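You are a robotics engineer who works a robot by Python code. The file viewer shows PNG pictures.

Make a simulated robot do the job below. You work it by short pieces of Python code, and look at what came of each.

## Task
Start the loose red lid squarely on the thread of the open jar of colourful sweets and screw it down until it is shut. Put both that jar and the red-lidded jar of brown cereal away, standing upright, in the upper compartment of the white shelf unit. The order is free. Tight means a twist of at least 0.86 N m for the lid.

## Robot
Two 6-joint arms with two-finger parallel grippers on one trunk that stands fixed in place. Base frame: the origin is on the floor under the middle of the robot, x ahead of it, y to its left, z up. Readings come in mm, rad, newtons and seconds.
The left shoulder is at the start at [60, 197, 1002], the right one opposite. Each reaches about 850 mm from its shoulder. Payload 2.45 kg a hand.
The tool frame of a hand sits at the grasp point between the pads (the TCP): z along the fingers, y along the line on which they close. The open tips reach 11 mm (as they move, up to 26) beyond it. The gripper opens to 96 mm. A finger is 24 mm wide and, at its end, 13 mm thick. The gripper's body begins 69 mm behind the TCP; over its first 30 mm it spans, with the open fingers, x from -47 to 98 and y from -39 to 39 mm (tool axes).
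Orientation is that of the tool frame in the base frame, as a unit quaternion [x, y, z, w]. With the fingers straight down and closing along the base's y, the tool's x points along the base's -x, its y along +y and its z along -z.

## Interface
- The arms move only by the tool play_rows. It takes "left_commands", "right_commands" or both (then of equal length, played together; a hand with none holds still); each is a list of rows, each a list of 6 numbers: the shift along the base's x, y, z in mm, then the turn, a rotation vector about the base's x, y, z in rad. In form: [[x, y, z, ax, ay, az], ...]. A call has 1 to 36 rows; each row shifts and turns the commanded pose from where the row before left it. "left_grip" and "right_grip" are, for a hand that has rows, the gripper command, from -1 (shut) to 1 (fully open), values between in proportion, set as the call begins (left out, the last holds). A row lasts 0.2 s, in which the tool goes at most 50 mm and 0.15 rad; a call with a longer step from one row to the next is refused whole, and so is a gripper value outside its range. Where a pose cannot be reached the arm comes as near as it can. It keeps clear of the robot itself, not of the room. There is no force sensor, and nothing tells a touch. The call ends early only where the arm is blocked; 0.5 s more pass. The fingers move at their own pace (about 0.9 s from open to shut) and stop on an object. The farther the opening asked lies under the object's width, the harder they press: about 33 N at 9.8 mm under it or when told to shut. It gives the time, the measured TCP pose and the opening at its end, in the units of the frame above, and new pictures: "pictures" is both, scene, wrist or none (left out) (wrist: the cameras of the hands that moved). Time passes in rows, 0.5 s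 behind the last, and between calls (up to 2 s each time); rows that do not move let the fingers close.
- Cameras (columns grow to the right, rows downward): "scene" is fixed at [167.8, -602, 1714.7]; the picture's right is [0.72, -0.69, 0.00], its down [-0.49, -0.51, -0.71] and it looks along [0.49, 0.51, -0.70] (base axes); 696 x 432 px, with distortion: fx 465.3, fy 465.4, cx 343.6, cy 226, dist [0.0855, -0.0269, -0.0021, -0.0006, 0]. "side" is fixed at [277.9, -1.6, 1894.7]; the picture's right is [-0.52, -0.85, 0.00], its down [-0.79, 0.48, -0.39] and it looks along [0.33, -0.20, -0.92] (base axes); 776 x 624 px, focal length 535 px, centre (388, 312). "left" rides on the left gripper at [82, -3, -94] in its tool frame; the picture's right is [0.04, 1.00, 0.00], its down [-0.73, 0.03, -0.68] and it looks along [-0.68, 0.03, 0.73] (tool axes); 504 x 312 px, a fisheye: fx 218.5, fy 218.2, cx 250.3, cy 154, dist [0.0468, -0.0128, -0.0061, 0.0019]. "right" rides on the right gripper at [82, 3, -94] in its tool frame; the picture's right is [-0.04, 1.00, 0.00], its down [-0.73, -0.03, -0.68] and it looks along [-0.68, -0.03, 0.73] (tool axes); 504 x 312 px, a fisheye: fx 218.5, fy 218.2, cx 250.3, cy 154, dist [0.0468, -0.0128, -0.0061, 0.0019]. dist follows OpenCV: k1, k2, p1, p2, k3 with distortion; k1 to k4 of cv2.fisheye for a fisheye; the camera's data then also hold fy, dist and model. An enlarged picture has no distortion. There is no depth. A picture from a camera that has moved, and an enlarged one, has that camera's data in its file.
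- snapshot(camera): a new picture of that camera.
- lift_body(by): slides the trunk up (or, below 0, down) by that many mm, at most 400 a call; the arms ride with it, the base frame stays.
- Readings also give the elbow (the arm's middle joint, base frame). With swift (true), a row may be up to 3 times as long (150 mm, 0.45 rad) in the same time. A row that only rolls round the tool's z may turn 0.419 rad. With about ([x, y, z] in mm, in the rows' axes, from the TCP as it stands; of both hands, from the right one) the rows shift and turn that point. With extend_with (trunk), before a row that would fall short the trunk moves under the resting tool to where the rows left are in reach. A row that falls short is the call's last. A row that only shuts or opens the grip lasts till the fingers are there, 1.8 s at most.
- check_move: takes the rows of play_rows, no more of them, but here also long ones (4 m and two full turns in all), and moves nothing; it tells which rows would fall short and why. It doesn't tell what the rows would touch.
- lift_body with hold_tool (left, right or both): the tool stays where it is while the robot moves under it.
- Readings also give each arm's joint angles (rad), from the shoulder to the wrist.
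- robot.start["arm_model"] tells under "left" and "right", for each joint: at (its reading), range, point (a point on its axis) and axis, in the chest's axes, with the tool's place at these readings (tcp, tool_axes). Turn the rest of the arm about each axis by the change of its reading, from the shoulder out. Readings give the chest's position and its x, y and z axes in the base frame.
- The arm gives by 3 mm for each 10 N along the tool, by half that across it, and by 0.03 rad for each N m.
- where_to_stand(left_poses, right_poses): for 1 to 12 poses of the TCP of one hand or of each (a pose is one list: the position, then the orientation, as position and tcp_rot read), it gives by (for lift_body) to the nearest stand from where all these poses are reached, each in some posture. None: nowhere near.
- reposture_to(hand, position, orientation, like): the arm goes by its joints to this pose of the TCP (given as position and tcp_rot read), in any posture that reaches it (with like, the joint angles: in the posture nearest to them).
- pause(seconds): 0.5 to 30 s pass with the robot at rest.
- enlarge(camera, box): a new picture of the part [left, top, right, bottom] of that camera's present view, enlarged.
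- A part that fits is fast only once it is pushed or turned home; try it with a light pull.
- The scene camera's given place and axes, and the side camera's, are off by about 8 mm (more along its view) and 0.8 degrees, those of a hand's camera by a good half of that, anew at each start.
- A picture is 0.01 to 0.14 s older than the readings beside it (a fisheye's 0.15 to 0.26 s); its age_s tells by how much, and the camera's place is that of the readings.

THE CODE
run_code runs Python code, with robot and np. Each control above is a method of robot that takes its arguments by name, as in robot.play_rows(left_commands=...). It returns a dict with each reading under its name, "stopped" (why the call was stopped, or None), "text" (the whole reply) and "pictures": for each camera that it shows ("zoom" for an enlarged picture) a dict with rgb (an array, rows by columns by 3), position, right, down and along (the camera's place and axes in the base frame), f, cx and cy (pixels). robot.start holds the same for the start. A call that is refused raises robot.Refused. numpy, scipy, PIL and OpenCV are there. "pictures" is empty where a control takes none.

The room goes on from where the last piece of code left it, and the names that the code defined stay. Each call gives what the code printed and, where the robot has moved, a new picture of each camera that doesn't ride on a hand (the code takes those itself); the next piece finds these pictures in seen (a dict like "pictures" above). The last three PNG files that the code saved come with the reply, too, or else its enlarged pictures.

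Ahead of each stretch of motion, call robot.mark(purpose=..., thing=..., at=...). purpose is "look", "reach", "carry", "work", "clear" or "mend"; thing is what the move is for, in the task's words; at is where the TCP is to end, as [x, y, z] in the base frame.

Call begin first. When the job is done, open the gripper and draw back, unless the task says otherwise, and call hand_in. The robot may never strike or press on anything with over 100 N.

Request:
begin()

```text
The code runs in /workdir/runs/start0.
time_s: 0.0
left_position: [431.6, 74.8, 1228.5]
left_tcp_rot: [0.0, 1.0, -0.001, 0.0]
left_finger_gap: 96.1
left_joint angles: [-0.627, 0.499, 0.0, 0.822, -0.309, 2.011, 0.522]
left_elbow: [216.6, 186.2, 1301.6]
right_position: [409.8, -358.5, 1229.7]
right_tcp_rot: [0.0, 1.0, 0.0, 0.0]
right_finger_gap: 96.1
right_joint angles: [-0.009, 0.227, 0.0, 0.874, -0.389, 2.012, -0.162]
right_elbow: [170.9, -305.8, 1300.4]
trunk travel left (down, up): [-477.0, 113.0]
chest position: [0.5, -0.5, 999.6]
chest axes: [[1.0, -0.0002, -0.0005], [0.0002, 1.0, 0.0], [0.0005, 0.0, 1.0]]
at 0 s; pictures: scene, side
```

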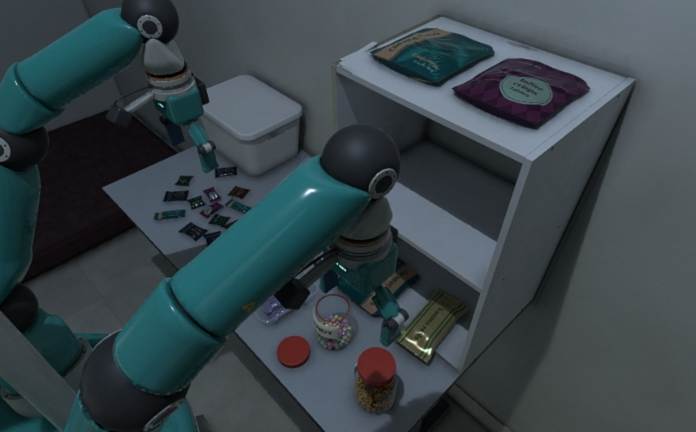

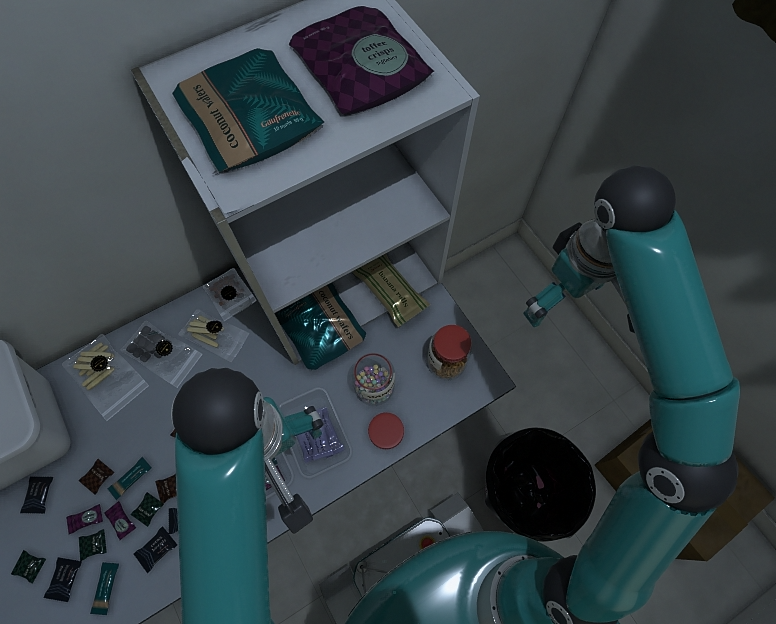

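```python
import json
print(robot.start.keys())
for k,v in robot.start.items():
    if k not in('pictures','text'): print(k, v)
for k,v in robot.start['pictures'].items():
    print(k,{a:b for a,b in v.items() if a!='rgb'})
from PIL import Image
z1=robot.enlarge(camera='side',box=[330,300,510,470])
z2=robot.enlarge(camera='scene',box=[250,270,430,430])
for n,z in (('z1',z1),('z2',z2)):
    p=z['pictures']['zoom']
    print({a:b for a,b in p.items() if a!='rgb'},p['rgb'].shape)
    Image.fromarray(p['rgb']).save(n+'.png')
```

```text
dict_keys(['stopped', 'text', 'time_s', 'left_position', 'left_tcp_rot', 'left_finger_gap', 'left_joint angles', 'left_elbow', 'right_position', 'right_tcp_rot', 'right_finger_gap', 'right_joint angles', 'right_elbow', 'trunk travel left (down, up)', 'chest position', 'chest axes', 'pictures', 'arm_model'])
stopped None
time_s 0.0
left_position [431.6, 74.8, 1228.5]
left_tcp_rot [0.0, 1.0, -0.001, 0.0]
left_finger_gap 96.1
left_joint angles [-0.627, 0.499, 0.0, 0.822, -0.309, 2.011, 0.522]
left_elbow [216.6, 186.2, 1301.6]
right_position [409.8, -358.5, 1229.7]
right_tcp_rot [0.0, 1.0, 0.0, 0.0]
right_finger_gap 96.1
right_joint angles [-0.009, 0.227, 0.0, 0.874, -0.389, 2.012, -0.162]
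right_elbow [170.9, -305.8, 1300.4]
trunk travel left (down, up) [-477.0, 113.0]
chest position [0.5, -0.5, 999.6]
chest axes [[1.0, -0.0002, -0.0005], [0.0002, 1.0, 0.0], [0.0005, 0.0, 1.0]]
arm_model {'left': {'at': [-0.6271, 0.49916, 0.0, 0.82205, -0.3098, 2.00992, 0.52116], 'range': [[-2.25147, 2.25147], [-1.46608, 2.05949], [0.0, 0.0], [0.03491, 2.56563], [-2.86234, 2.86234], [-2.00713, 2.00713], [-3.00197, 3.00197]], 'point': [[59.6, 143.0, -147.0], [59.5, 197.2, 1.5], [98.4, 201.0, 94.0], [214.3, 186.7, 300.3], [278.8, 162.3, 369.8], [430.9, 75.1, 452.7], [431.0, 74.9, 382.7]], 'axis': [[-0.0005, 0.3429, 0.9394], [0.587, 0.7606, -0.2774], [0.0, 0.0, 0.0], [0.587, 0.7606, -0.2774], [-0.7844, 0.4495, -0.4274], [0.4979, 0.8672, -0.0019], [-0.0013, 0.0029, 1.0]], 'slides': [False, False, False, False, False, False, False], 'tcp': [431.2, 74.5, 231.1], 'tool_axes': [[-1.0, 0.0001, -0.0013], [0.0001, 1.0, -0.0029], [0.0013, -0.0029, -1.0]]}, 'right': {'at': [-0.00925, 0.22742, 0.0, 0.87458, -0.38834, 2.01202, -0.16301], 'range': [[-2.25147, 2.25147], [-1.46608, 2.05949], [0.0, 0.0], [0.03491, 2.56563], [-2.86234, 2.86234], [-2.00713, 2.00713], [-3.00197, 3.00197]], 'point': [[59.6, -143.0, -147.0], [59.5, -197.2, 1.5], [82.1, -230.5, 93.5], [169.4, -305.3, 300.8], [234.7, -329.7, 369.5], [407.7, -358.3, 452.5], [407.8, -358.2, 382.5]], 'axis': [[0.0005, 0.3429, -0.9394], [-0.0094, 0.9393, 0.3429], [0.0, 0.0, 0.0], [-0.0094, 0.9393, 0.3429], [0.8919, -0.1471, 0.4277], [0.1625, 0.9867, 0.0006], [0.0009, 0.0004, -1.0]], 'slides': [False, False, False, False, False, False, False], 'tcp': [407.9, -358.2, 230.9], 'tool_axes': [[-1.0, 0.0002, -0.0009], [0.0002, 1.0, 0.0004], [0.0009, 0.0004, -1.0]]}}
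scene {'position': array([ 167.8, -602. , 1714.7]), 'right': array([ 0.724 , -0.6898,  0.    ]), 'down': array([-0.4854, -0.5094, -0.7105]), 'along': array([ 0.4901,  0.5144, -0.7037]), 'f': 465.3, 'cx': 343.6, 'cy': 226.0, 'fy': 465.4, 'dist': array([ 0.0855, -0.0269, -0.0021, -0.0006,  0.    ]), 'model': 'radial', 'age_s': 0.077}
right {'position': array([ 326.1, -354.4, 1323. ]), 'right': array([ 0.0395,  0.9992, -0.0014]), 'down': array([ 0.7344, -0.028 ,  0.6781]), 'along': array([ 0.6776, -0.0278, -0.7349]), 'f': 218.5, 'cx': 250.3, 'cy': 154.0, 'fy': 218.2, 'dist': array([ 0.0468, -0.0128, -0.0061,  0.0019]), 'model': 'fisheye', 'age_s': 0.167}
left {'position': array([ 350.5,   70.7, 1323. ]), 'right': array([-0.0396,  0.9992, -0.0015]), 'down': array([0.733 , 0.03  , 0.6795]), 'along': array([ 0.679 ,  0.0258, -0.7337]), 'f': 218.5, 'cx': 250.3, 'cy': 154.0, 'fy': 218.2, 'dist': array([ 0.0468, -0.0128, -0.0061,  0.0019]), 'model': 'fisheye', 'age_s': 0.164}
side {'position': array([ 2.7790e+02, -1.6000e+00,  1.8947e+03]), 'right': array([-0.5207, -0.8537,  0.    ]), 'down': array([-0.7856,  0.4792, -0.3915]), 'along': array([ 0.3342, -0.2038, -0.9202]), 'f': 534.8, 'cx': 388.0, 'cy': 312.0, 'age_s': 0.092}
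{'position': array([ 2.7790e+02, -1.6000e+00,  1.8947e+03]), 'right': array([-0.5207, -0.8537,  0.    ]), 'down': array([-0.7856,  0.4792, -0.3915]), 'along': array([ 0.3342, -0.2038, -0.9202]), 'f': 1963.1, 'cx': 270.5, 'cy': 44.0, 'age_s': 0.092} (624, 776, 3)
{'position': array([ 167.8, -602. , 1714.7]), 'right': array([ 0.724 , -0.6898,  0.    ]), 'down': array([-0.4854, -0.5094, -0.7105]), 'along': array([ 0.4901,  0.5144, -0.7037]), 'f': 1281.8, 'cx': 357.6, 'cy': -120.9, 'age_s': 0.077} (434, 696, 3)
at 0 s; pictures: z1.png, z2.png
```

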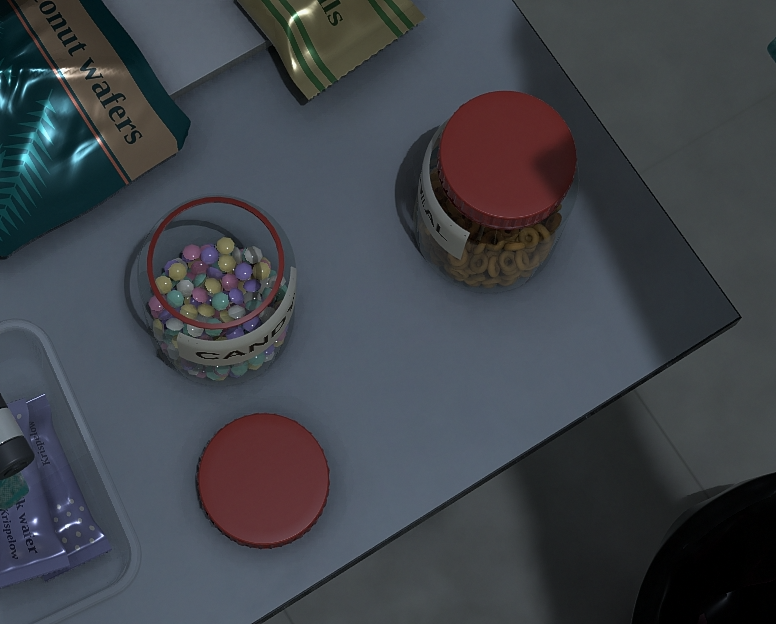

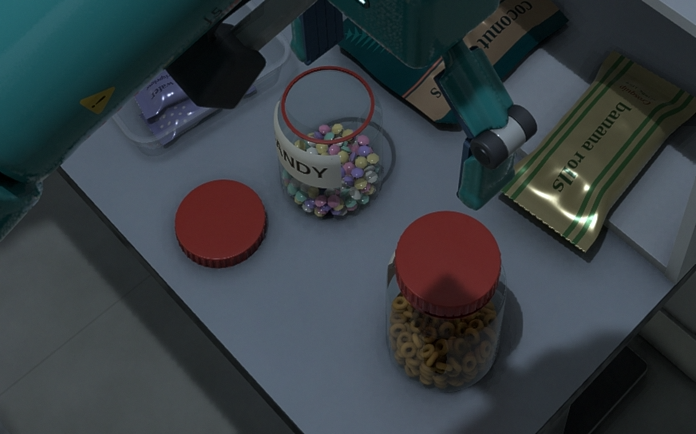

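```python
import cv2
from scipy.spatial.transform import Rotation as Rot
from scipy.optimize import least_squares
def Rcam(c): return np.array([c['right'],c['down'],c['along']],float)
def proj(c,P):
    P=np.atleast_2d(np.array(P,float)); q=(P-np.array(c['position']))@Rcam(c).T
    fx=c['f']; fy=c.get('fy',fx)
    m=c.get('model')
    if m=='fisheye':
        r=np.hypot(q[:,0],q[:,1]); th=np.arctan2(r,q[:,2]); k=c['dist']
        td=th*(1+k[0]*th**2+k[1]*th**4+k[2]*th**6+k[3]*th**8)
        s=td/np.maximum(r,1e-9); x=q[:,0]*s; y=q[:,1]*s
    else:
        x=q[:,0]/q[:,2]; y=q[:,1]/q[:,2]
        if m=='radial':
            k1,k2,p1,p2,k3=c['dist']; r2=x*x+y*y; s=1+k1*r2+k2*r2**2+k3*r2**3
            x,y=x*s+2*p1*x*y+p2*(r2+2*x*x), y*s+p1*(r2+2*y*y)+2*p2*x*y
    return np.c_[fx*x+c['cx'],fy*y+c['cy']]
def ray(c,uv):
    fx=c['f']; fy=c.get('fy',fx); m=c.get('model')
    K=np.array([[fx,0,c['cx']],[0,fy,c['cy']],[0,0,1.]])
    p=np.array(uv,float).reshape(1,1,2)
    if m=='fisheye':
        x=(uv[0]-c['cx'])/fx; y=(uv[1]-c['cy'])/fy; td=np.hypot(x,y); k=c['dist']; th=td
        for i in range(20): th=td/(1+k[0]*th**2+k[1]*th**4+k[2]*th**6+k[3]*th**8)
        d=np.array([x/max(td,1e-9)*np.sin(th),y/max(td,1e-9)*np.sin(th),np.cos(th)])
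    elif m=='radial':
        n=cv2.undistortPoints(p,K,np.array(c['dist'])).ravel(); d=np.array([n[0],n[1],1])
    else: d=np.array([(uv[0]-c['cx'])/fx,(uv[1]-c['cy'])/fy,1])
    d=Rcam(c).T@d
    return np.array(c['position'],float),d/np.linalg.norm(d)
def onz(c,uv,z):
    o,d=ray(c,uv); return o+d*(z-o[2])/d[2]
def tri(*obs):
    A=np.zeros((3,3));b=np.zeros(3);rs=[ray(c,uv) for c,uv in obs]
    for o,d in rs:
        M=np.eye(3)-np.outer(d,d);A+=M;b+=M@o
    P=np.linalg.solve(A,b)
    return P,[float(np.linalg.norm((np.eye(3)-np.outer(d,d))@(P-o))) for o,d in rs]
np.set_printoptions(precision=1,suppress=True,linewidth=150)
Z1=z1['pictures']['zoom'];Z2=z2['pictures']['zoom']
print('lid top',tri((Z1,(263,479)),(Z2,(220,219))))
print('candy rim',tri((Z1,(216,262)),(Z2,(328,105))))
print('cereal lid',tri((Z1,(508,153)),(Z2,(448,257))))
S=robot.start['pictures']
def save(p,n,s=1):
    im=Image.fromarray(p['rgb'] if isinstance(p,dict) else p)
    if s!=1: im=im.resize((int(im.width*s),int(im.height*s)),Image.LANCZOS)
    im.save(n+'.png')
save(S['right'],'r0',2);save(S['left'],'l0',2)
```

```text
lid top (array([ 468.4, -110.6,  749.6]), [6.243764551311753, 6.243764551311748])
candy rim (array([ 567.2, -141. ,  848.7]), [5.538449441964358, 5.5384494419645])
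cereal lid (array([ 530.9, -308.9,  869.2]), [5.267755020642904, 5.2677550206428085])
at 0 s; pictures: r0.png, l0.png
```

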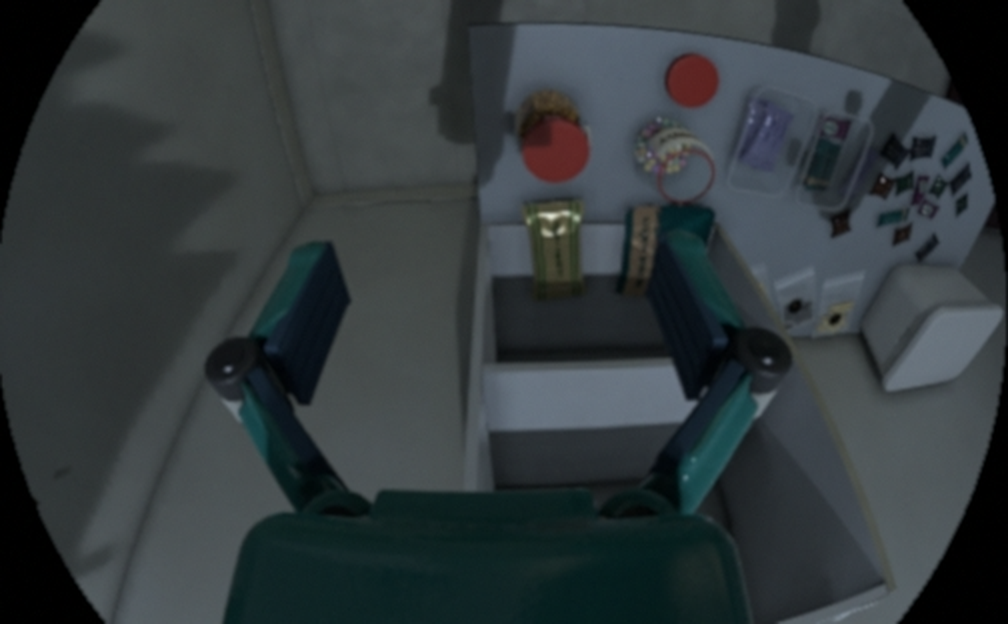

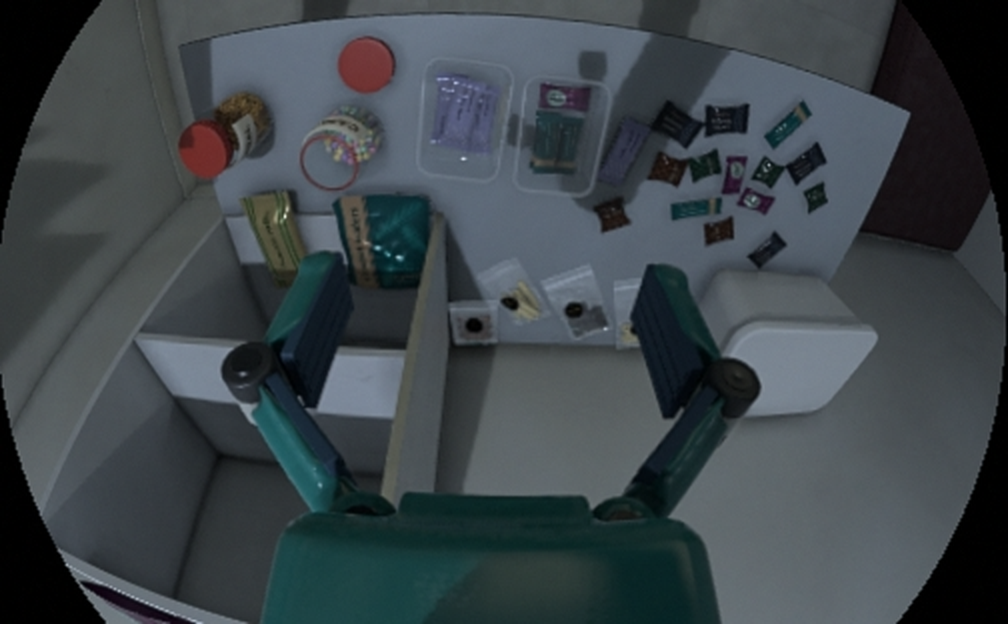

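```python
def zoom(cam,box,name=None):
    p=robot.enlarge(camera=cam,box=box)['pictures']['zoom']
    if name: save(p,name)
    return p
Z3=zoom('side',[120,0,520,380],'z3')
Z4=zoom('scene',[320,0,660,220],'z4')
Z5=zoom('scene',[340,190,660,400],'z5')
for z in(Z3,Z4,Z5):print({a:b for a,b in z.items() if a in('f','cx','cy')})
```

```text
{'f': 878.2, 'cx': 499.7, 'cy': 512.3}
{'f': 936.0, 'cx': 63.0, 'cy': 445.0}
{'f': 969.8, 'cx': 32.1, 'cy': 74.8}
at 0 s; pictures: z3.png, z4.png, z5.png
```

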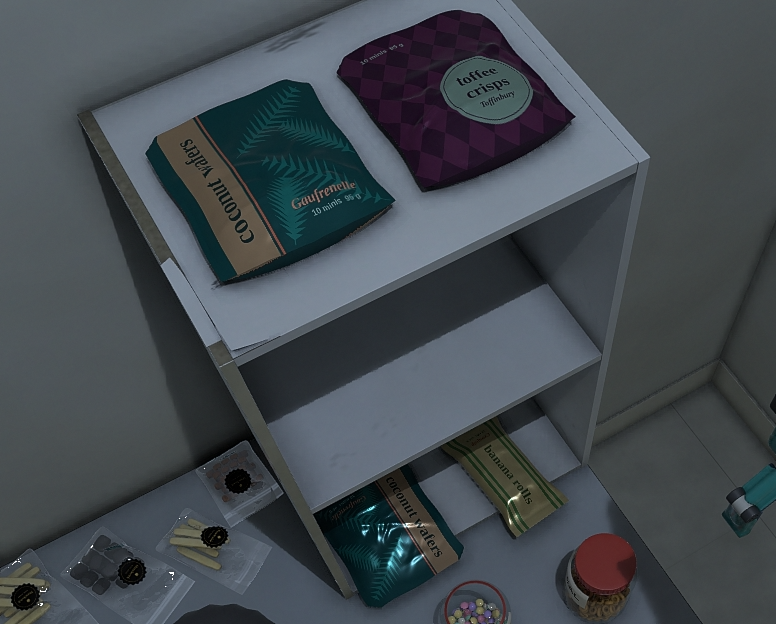

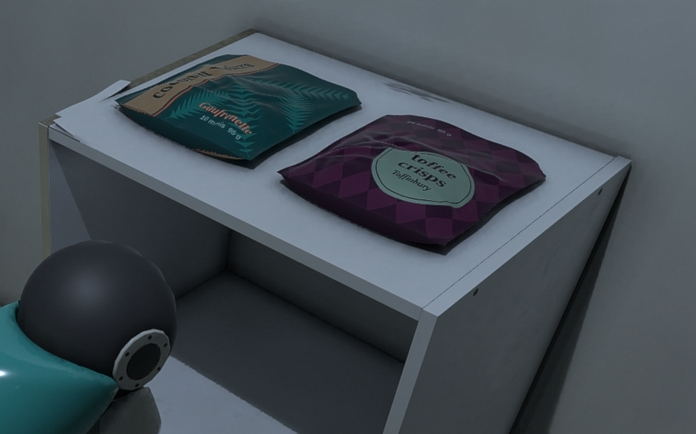

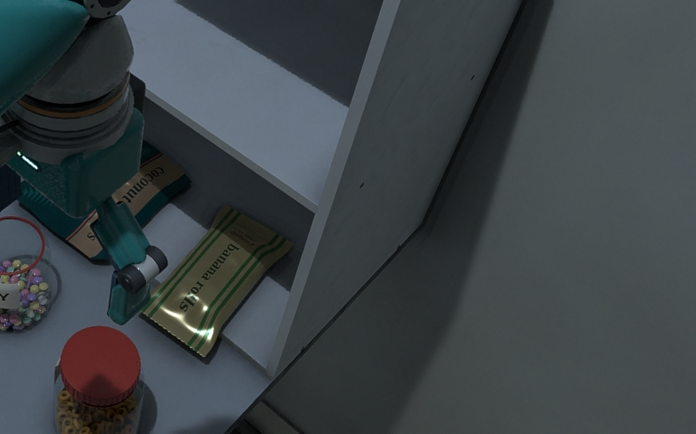

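```python
R1=zoom('right',[225,0,385,130],'r1')
L1=zoom('left',[70,0,240,130],'l1')
R2=zoom('right',[220,90,470,312],'r2')
for z in(R1,L1,R2):print({a:b for a,b in z.items() if a!='rgb'},z['rgb'].shape)
```

```text
{'position': array([ 326.1, -354.4, 1323. ]), 'right': array([ 0.,  1., -0.]), 'down': array([ 0.7, -0. ,  0.7]), 'along': array([ 0.7, -0. , -0.7]), 'f': 511.0, 'cx': 69.7, 'cy': 528.7, 'age_s': 0.167} (504, 504, 3)
{'position': array([ 350.5,   70.7, 1323. ]), 'right': array([-0.,  1., -0.]), 'down': array([0.7, 0. , 0.7]), 'along': array([ 0.7,  0. , -0.7]), 'f': 391.1, 'cx': 522.3, 'cy': 496.9, 'age_s': 0.164} (504, 504, 3)
{'position': array([ 326.1, -354.4, 1323. ]), 'right': array([ 0.,  1., -0.]), 'down': array([ 0.7, -0. ,  0.7]), 'along': array([ 0.7, -0. , -0.7]), 'f': 194.1, 'cx': 87.6, 'cy': 87.6, 'age_s': 0.167} (504, 504, 3)
at 0 s; pictures: r1.png, l1.png, r2.png
```

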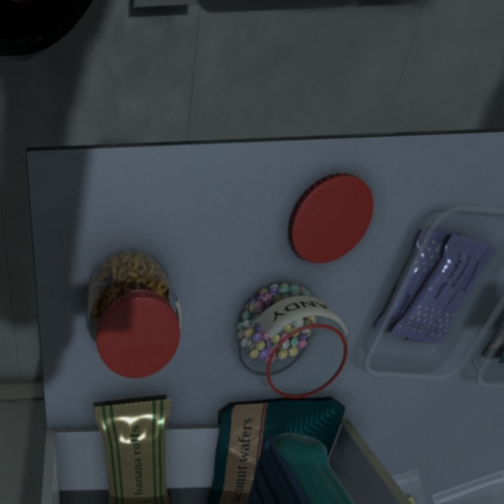

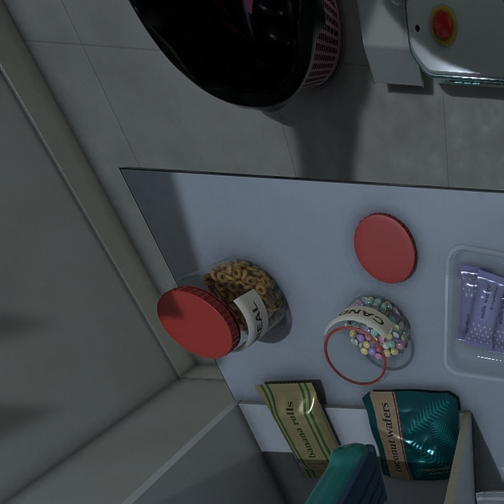

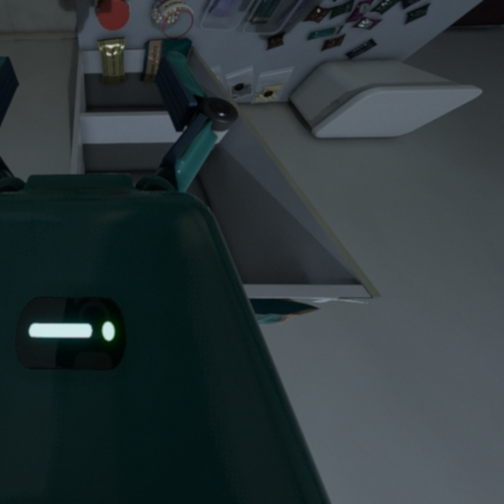

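```python
A1=zoom('side',[330,340,430,460],'a1')
A2=zoom('scene',[265,280,375,380],'a2')
A3=zoom('scene',[325,335,425,425],'a3')
```

```text
at 0 s; pictures: a1.png, a2.png, a3.png
```

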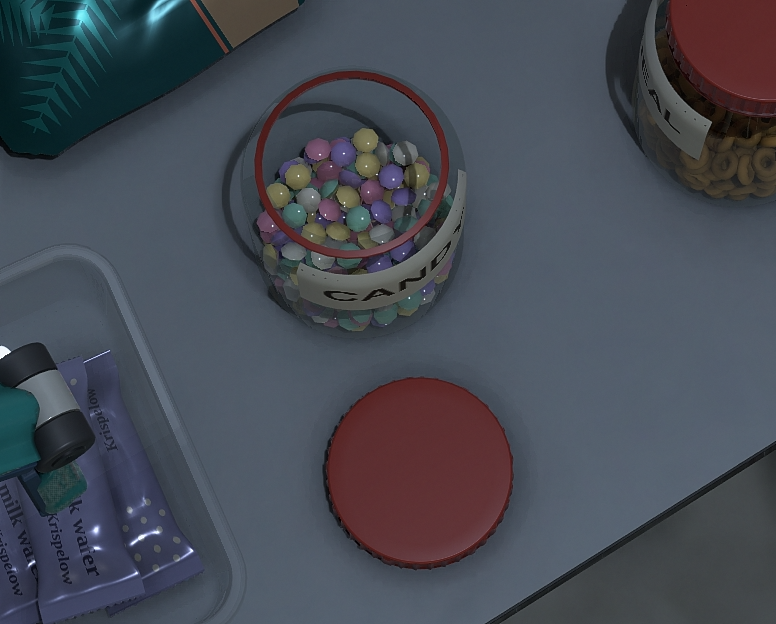

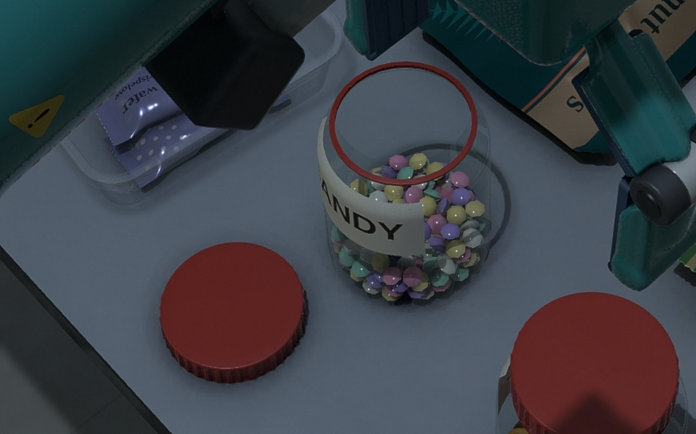

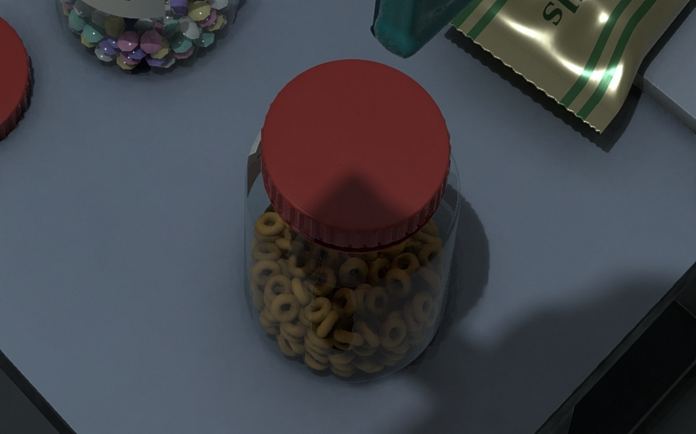

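```python
from scipy import ndimage as ndi
def redness(p):
    a=p['rgb'].astype(float); return (a[...,0]-np.maximum(a[...,1],a[...,2]))/(a[...,0]+10)
def redblob(p,seed,th=0.25):
    m=redness(p)>th
    a=p['rgb'].astype(float)
    m&=(np.abs(a[...,1]-a[...,2])<0.2*a[...,0]+3)
    l,n=ndi.label(m); ys,xs=np.nonzero(m); i=np.argmin((xs-seed[0])**2+(ys-seed[1])**2)
    return l==l[ys[i],xs[i]]
ANG=np.linspace(0,2*np.pi,24,endpoint=False); DIRS=np.c_[np.cos(ANG),np.sin(ANG)]
def support(m):
    ys,xs=np.nonzero(m); return (np.c_[xs,ys]@DIRS.T).max(0)+0.3
TH=np.linspace(0,2*np.pi,90,endpoint=False)
def circ(c,r,ax=None):
    P=np.c_[r*np.cos(TH),r*np.sin(TH),0*TH]
    if ax is not None: P=P@ax.T
    return P+np.array(c)
def corr(c,d):
    c=dict(c); R=Rot.from_rotvec(d[3:6]).as_matrix()
    c['position']=np.array(c['position'])+d[:3]
    for k in('right','down','along'): c[k]=R@np.array(c[k])
    return c
blobs={'lid':[('side',A1,(420,470)),('scene',A2,(235,310)),('right',R1,(333,219)),('left',L1,(384,248))],
'cer':[('side',Z1,(508,153)),('scene',A3,(355,140)),('right',R1,(138,336)),('left',L1,(195,325))],
'rim':[('side',A1,(350,74)),('scene',A2,(404,65)),('right',R1,(300,395)),('left',L1,(356,383))]}
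sup={}; ims=[]
for k,L in blobs.items():
    for cam,p,s in L:
        m=redblob(p,s,0.22 if k!='rim' else 0.17); sup[k,cam]=(p,support(m))
        ys,xs=np.nonzero(m); v=(p['rgb']*1.5).clip(0,255).astype(np.uint8); v[m^ndi.binary_erosion(m)]=[0,255,0]
        v=v[max(ys.min()-10,0):ys.max()+10,max(xs.min()-10,0):xs.max()+10]
        ims.append(cv2.resize(v,(240,240)))
save(np.vstack([np.hstack(ims[i*4:i*4+4]) for i in range(3)]),'m')
```

```text
at 0 s; pictures: m.png
```

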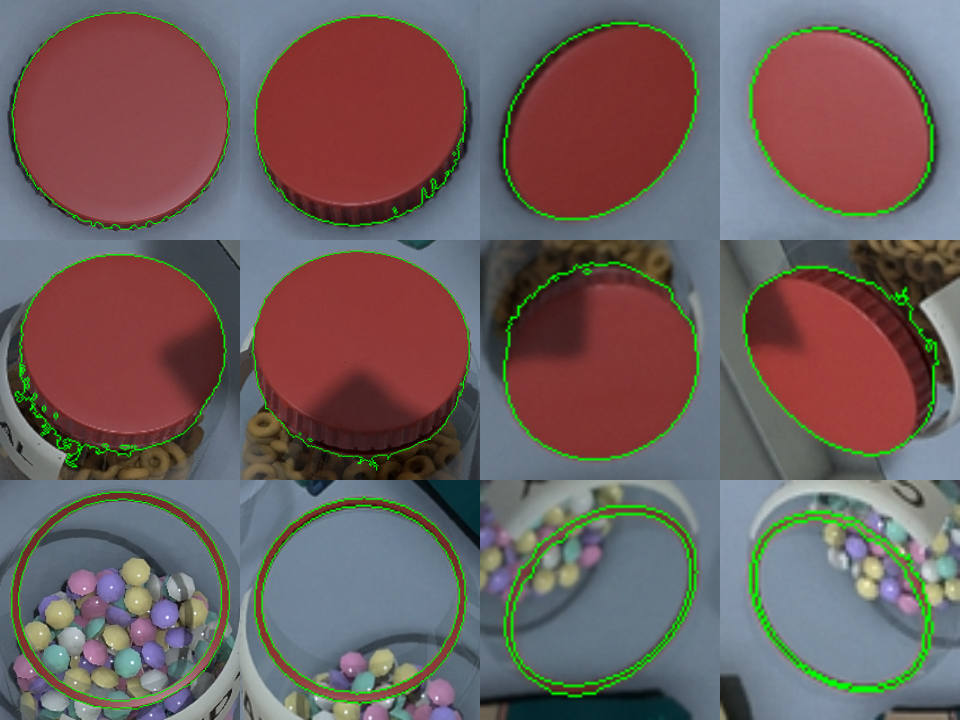

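```python
cams=['side','scene','right','left']
# shelf: origin = outer front right bottom corner; params x,y,yaw,W,D,ztop,zmid ; table z
def shelf(s,u,v,z): # u depth, v to the left
    c,sn=np.cos(s[2]),np.sin(s[2]); return np.array([s[0]+c*u-sn*v,s[1]+sn*u+c*v,z])
def unpack(x):
    return dict(d={c:x[6*i:6*i+6] for i,c in enumerate(cams)},lid=x[24:29],cer=x[29:33],rim=x[33:37],s=x[37:45],zt=x[45],tc=x[46:48])
def res(x,verbose=False):
    U=unpack(x); r=[]; s=U['s']; zt=U['zt']
    for c in cams:
        sp,sr=(5,0.009) if c in('side','scene') else (2.8,0.005)
        r+=list(U['d'][c][:3]/sp)+list(U['d'][c][3:]/sr)
    for (k,cam),(p,sv) in sup.items():
        c=corr(p,U['d'][cam]); q=U[k]
        top=(proj(c,circ(q[:3],q[3]))@DIRS.T).max(0)
        h={'lid':q[-1],'cer':U['lid'][4],'rim':1.0}[k]
        bot=(proj(c,circ(q[:3]-[0,0,h],q[3]))@DIRS.T).max(0)
        sc=np.linalg.norm(q[:3]-c['position'])/c['f']
        e=(np.maximum(top,bot)-sv)*sc
        w=np.where(top>=bot,1,0.0 if k=='cer' else 0.5)
        if verbose: print(k,cam,np.round(e*w,1))
        r+=list(e*w/1.2)
    r.append((U['lid'][2]-U['lid'][4]-zt)/1.0)
    W,D,ZT,ZM,T=s[3:8]
    pts=[(shelf(s,0,0,ZT),[('side',Z3,(650,157)),('scene',Z4,(436,316))]),
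         (shelf(s,0,W,ZT),[('side',Z3,(217,367)),('scene',Z4,(38,124)),('right',R2,(381,295))]),
         (shelf(s,D,W,ZT),[('side',Z3,(79,114)),('scene',Z4,(252,28))]),
         (shelf(s,D,0,ZT),[('scene',Z4,(632,160))]),
         (shelf(s,0,T,ZT),[('side',Z3,(638,163)),('scene',Z4,(422,308))]),
         (shelf(s,0,0,zt),[('side',Z3,(590,464)),('scene',Z5,(274,378))]),
         (shelf(s,0,W,zt),[('side',Z3,(347,599))]),
         (shelf(s,0,T,ZM),[('side',Z3,(601,354)),('scene',Z5,(318,206))]),
         (shelf(s,0,W-T,ZM),[('side',Z3,(312,508))]),
         (np.r_[U['tc'],zt],[('side',Z1,(741,317)),('right',R1,(27,150)),('left',L1,(120,168))])]
    for P,obs in pts:
        for cam,p,uv in obs:
            c=corr(p,U['d'][cam]); e=(proj(c,P)[0]-uv)
            if verbose: print(cam,uv,e)
            r+=list(e/1.5)
    return np.array(r)
x0=np.r_[np.zeros(24),468,-110,750,37,15,531,-309,869,37,567,-141,849,35,680,-390,0,400,300,1330,1020,15,735,410,-400]
sol=least_squares(res,x0,loss='soft_l1',x_scale='jac'); res(sol.x,True); U0=unpack(sol.x)
np.set_printoptions(precision=3)
print(U0); cov=np.linalg.inv(sol.jac.T@sol.jac); print(np.sqrt(np.diag(cov))[24:])
```

```text
lid side [ 0.  -0.1  0.   0.  -0.1 -0.1 -0.  -0.1  0.1  0.2 -0.  -0.1 -0.3 -0.2 -0.1 -0.1 -0.1  0.  -0.   0.1 -0.2 -0.1 -0.1 -0.2]
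lid scene [ 0.1  0.1 -0.2 -0.3 -0.5 -0.5 -0.4 -0.4 -0.3 -0.2 -0.1 -0.1  0.2 -0.3 -0.2  0.1 -0.2 -0.2 -0.2 -0.2 -0.1  0.1 -0.1 -0.2]
lid right [-0.1 -0.  -0.   0.3  0.2  0.2  1.   0.  -0.3 -0.1  0.2  0.3  0.9  0.3  0.   0.1  0.1  0.2  0.4 -0.1 -0.4  0.1  0.  -0.1]
lid left [ 0.7 -0.  -0.2 -0.  -0.3 -0.1  0.7 -0.3 -0.3  0.3 -0.1 -0.1  0.5 -0.1  0.3 -0.1 -0.3  0.1  0.4  0.3  0.5  0.2  0.5  0.6]
cer side [ 0.  -0.1  0.  -0.  -0.  -0.  -0.  -0.  -0.  -0.  -0.  -0.  -0.  -0.9 -0.4 -0.4 -0.2 -0.1  0.3 -0.1 -0.2 -0.1  0.   0.1]
cer scene [ 0.2 -0.  -0.  -0.  -0.  -0.  -0.  -0.  -0.  -0.  -0.  -0.  -0.  -0.1 -0.   0.3  0.1  0.1  0.1  0.1  0.1  0.1  0.2  0. ]
cer right [ 0.4  0.2  0.2  0.1  0.1 -0.2  0.4  0.1  0.3  0.2  0.1 -0.1 -0.  -0.  -0.  -0.  -0.  -0.  -0.  -0.  -0.  -0.  -0.  -0.8]
cer left [-0.  -0.  -0.   0.   0.3  0.1 -0.  -0.2 -0.9 -0.1 -0.7 -0.1  0.5  0.1  0.3  0.2 -0.6 -0.  -0.  -0.  -0.  -0.  -0.  -0. ]
rim side [ 0.1 -0.1 -0.1 -0.2  0.  -0.2  0.  -0.  -0.   0.  -0.1 -0.   0.4  0.  -0.   0.4  0.1  0.1  0.4  0.1  0.2  0.   0.   0. ]
rim scene [-0.   0.   0.   0.2 -0.   0.1 -0.1  0.1  0.   0.2  0.1  0.   0.3 -0.1 -0.1 -0.2 -0.   0.  -0.1 -0.  -0.1  0.2 -0.  -0. ]
rim right [ 0.   0.1  0.2  0.6 -0.5 -1.9 -2.  -1.9 -0.3  0.1  0.1 -0.   0.1 -0.1 -0.5 -0.6 -0.1 -0.2  0.4  0.1 -0.   0.2 -0.1 -0.3]
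rim left [ 0.1  0.   0.1  0.4  0.1 -0.   0.7  0.2  0.2  0.7 -0.1 -0.2  0.4 -0.  -0.2  0.1  0.1  0.2  0.2  0.   0.2 -0.9 -0.4  0.1]
side (650, 157) [-0.7  0.5]
scene (436, 316) [0.8 0.3]
side (217, 367) [ 1.8 -0.7]
scene (38, 124) [ 0.4 -0.9]
right (381, 295) [-0.6  1.2]
side (79, 114) [-1.3  0.1]
scene (252, 28) [-0.9  0.1]
scene (632, 160) [ 0.3 -0. ]
side (638, 163) [-0.3  0.1]
scene (422, 308) [-1.   0.7]
side (590, 464) [-1.3 -1.1]
scene (274, 378) [-0.1  2.4]
side (347, 599) [ 0.2 -1.2]
side (601, 354) [1.5 0.2]
scene (318, 206) [-0.5 -0.4]
side (312, 508) [-0.9  1.1]
side (741, 317) [-0.2  0.5]
right (27, 150) [0.2 0.1]
left (120, 168) [-1.6  1. ]
{'d': {'side': array([-1.973,  0.768, -0.981,  0.007, -0.   , -0.003]), 'scene': array([-1.051,  1.161, -4.479,  0.007,  0.015, -0.004]), 'right': array([ 3.962, -1.791, -0.74 , -0.002, -0.003,  0.   ]), 'left': array([-1.599,  0.97 ,  3.053,  0.   ,  0.004, -0.   ])}, 'lid': array([ 462.145, -102.302,  740.498,   38.287,   10.639]), 'cer': array([ 525.096, -302.484,  857.473,   38.21 ]), 'rim': array([ 562.34 , -133.197,  839.491,   38.303]), 's': array([ 696.416, -404.725,   -0.007,  399.458,  302.876, 1320.732, 1027.955,   12.02 ]), 'zt': np.float64(729.7385664720405), 'tc': array([ 394.429, -400.551])}
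[3.441 2.583 5.919 0.364 1.917 3.448 2.624 5.096 0.4   3.609 2.521 5.122 0.319 4.087 3.025 0.005 2.906 2.93  2.867 4.567 0.955 6.128 3.416 3.147]
at 0 s; pictures: none, as the robot has not moved
```

```python
def enh(p,lo=20,hi=130):
    a=p['rgb'].astype(float); return (((a-lo)/(hi-lo)).clip(0,1)**0.8*255).astype(np.uint8)
B1=zoom('scene',[300,285,370,357]); save(enh(B1),'b1',1.5)
B2=zoom('side',[338,343,410,415]); save(enh(B2),'b2',1.2)
B3=zoom('side',[415,315,487,387]); save(enh(B3,10,120),'b3',1.2)
```

```text
at 0 s; pictures: b1.png, b2.png, b3.png
```

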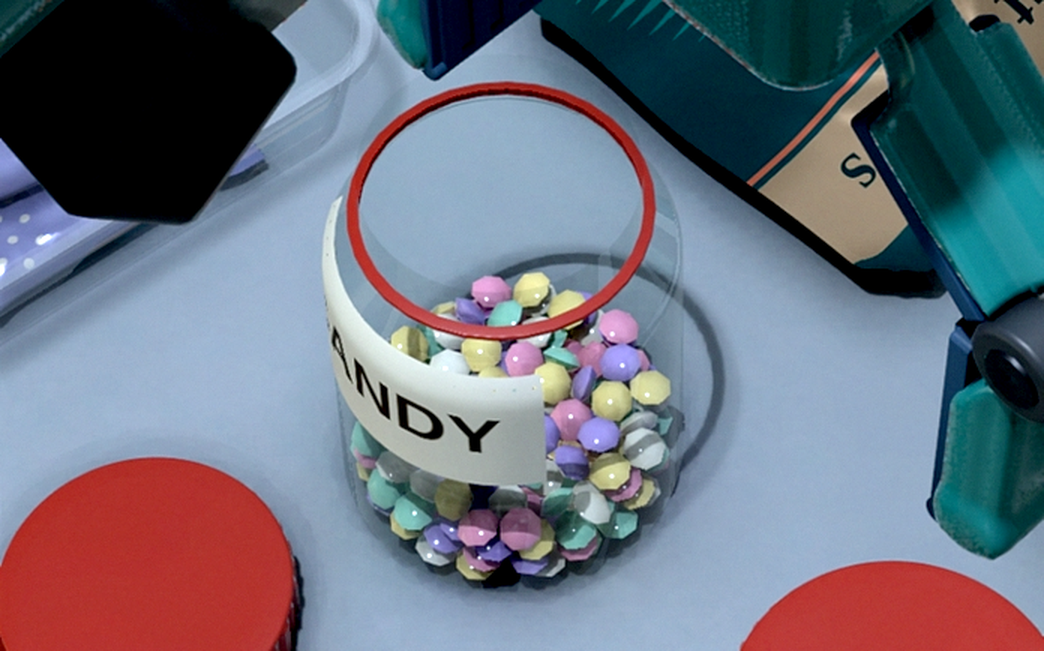

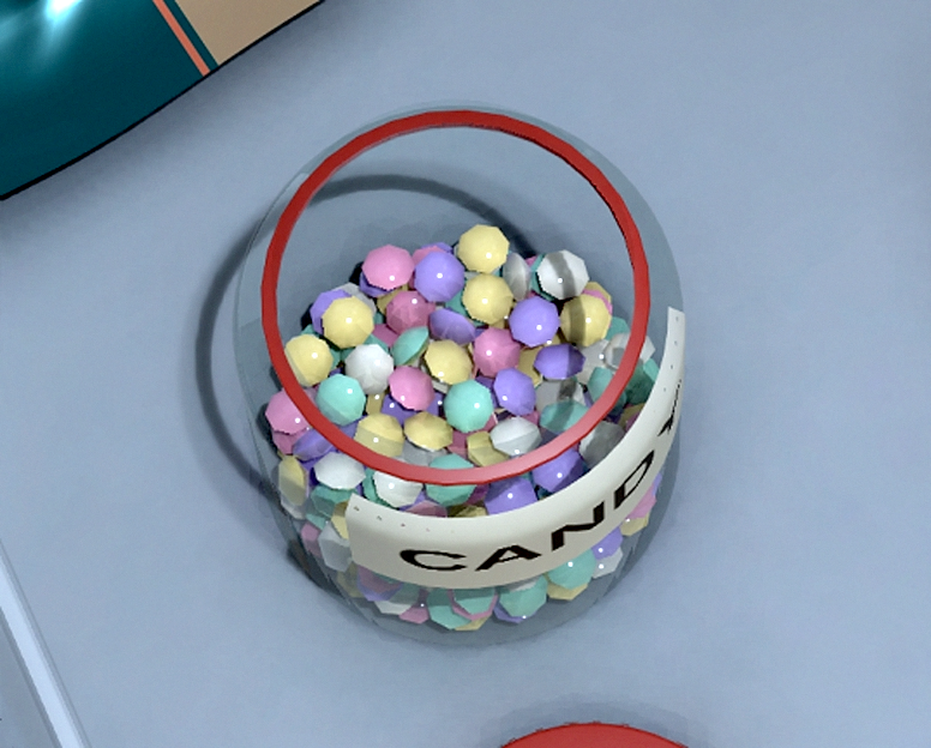

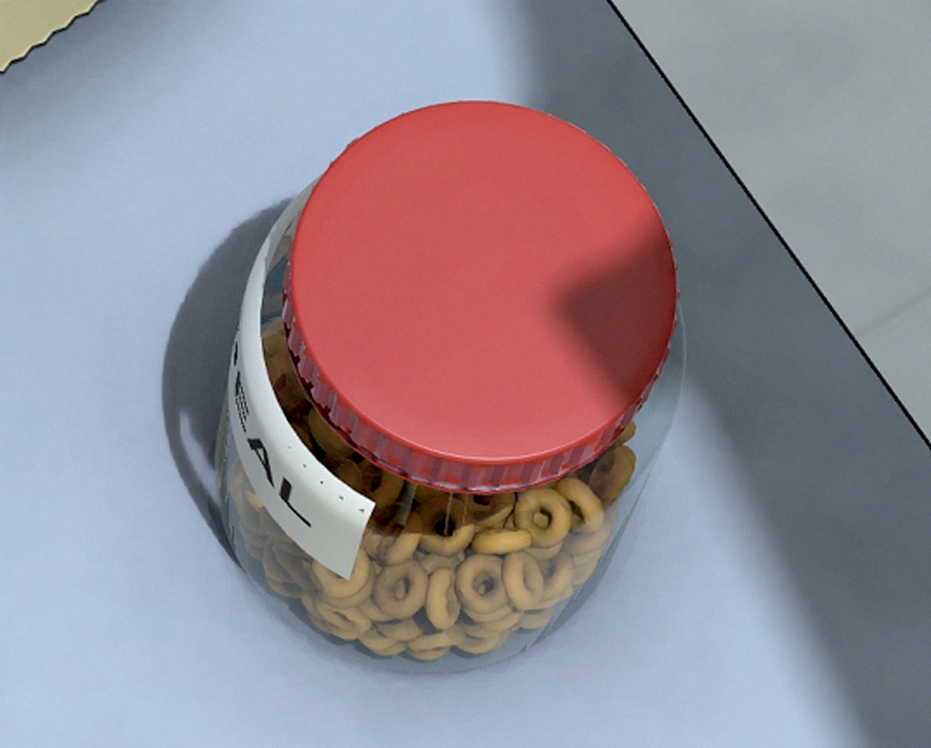

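```python
def cc(p,cam): return corr(p,U0['d'][cam])
def draw(p,cam,polys,lo=10,hi=140,s=1,cor=True):
    im=cv2.resize(enh(p,lo,hi),None,fx=s,fy=s,interpolation=cv2.INTER_CUBIC); c=cc(p,cam) if cor else p
    cols=[(0,255,0),(255,255,0),(255,0,255),(0,255,255),(255,128,0)]
    for i,P in enumerate(polys):
        uv=(proj(c,P)+0.5)*s-0.5
        if len(uv)==1: cv2.circle(im,tuple(np.round(uv[0]).astype(int)),3,cols[i%5],-1)
        else: cv2.polylines(im,[np.round(uv*16).astype(np.int32)],True,cols[i%5],1,cv2.LINE_AA,4)
    return im
def T(hand,r): return np.array(r[hand+'_position'],float),Rot.from_quat(r[hand+'_tcp_rot']).as_matrix()
def toolpolys(p,R,g=96):
    L=[[[0,0,0]],[[-47,-39,-69],[98,-39,-69],[98,39,-69],[-47,39,-69]],[[82,0,-94]],[[-12,g/2,11],[12,g/2,11],[12,g/2,-25],[-12,g/2,-25]],[[-12,-g/2,11],[12,-g/2,11],[12,-g/2,-25],[-12,-g/2,-25]],[[0,0,-222]]]
    return [np.array(x,float)@R.T+p for x in L]
G1=zoom('side',[510,200,660,340]); G2=zoom('scene',[260,180,440,360]); G3=zoom('scene',[90,20,250,190])
save(draw(G1,'side',toolpolys(*T('right',robot.start))),'g1')
save(draw(G2,'scene',toolpolys(*T('right',robot.start)),s=1.5),'g2')
save(draw(G3,'scene',toolpolys(*T('left',robot.start)),s=1.5),'g3')
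```

```text
at 0 s; pictures: g1.png, g2.png, g3.png
```

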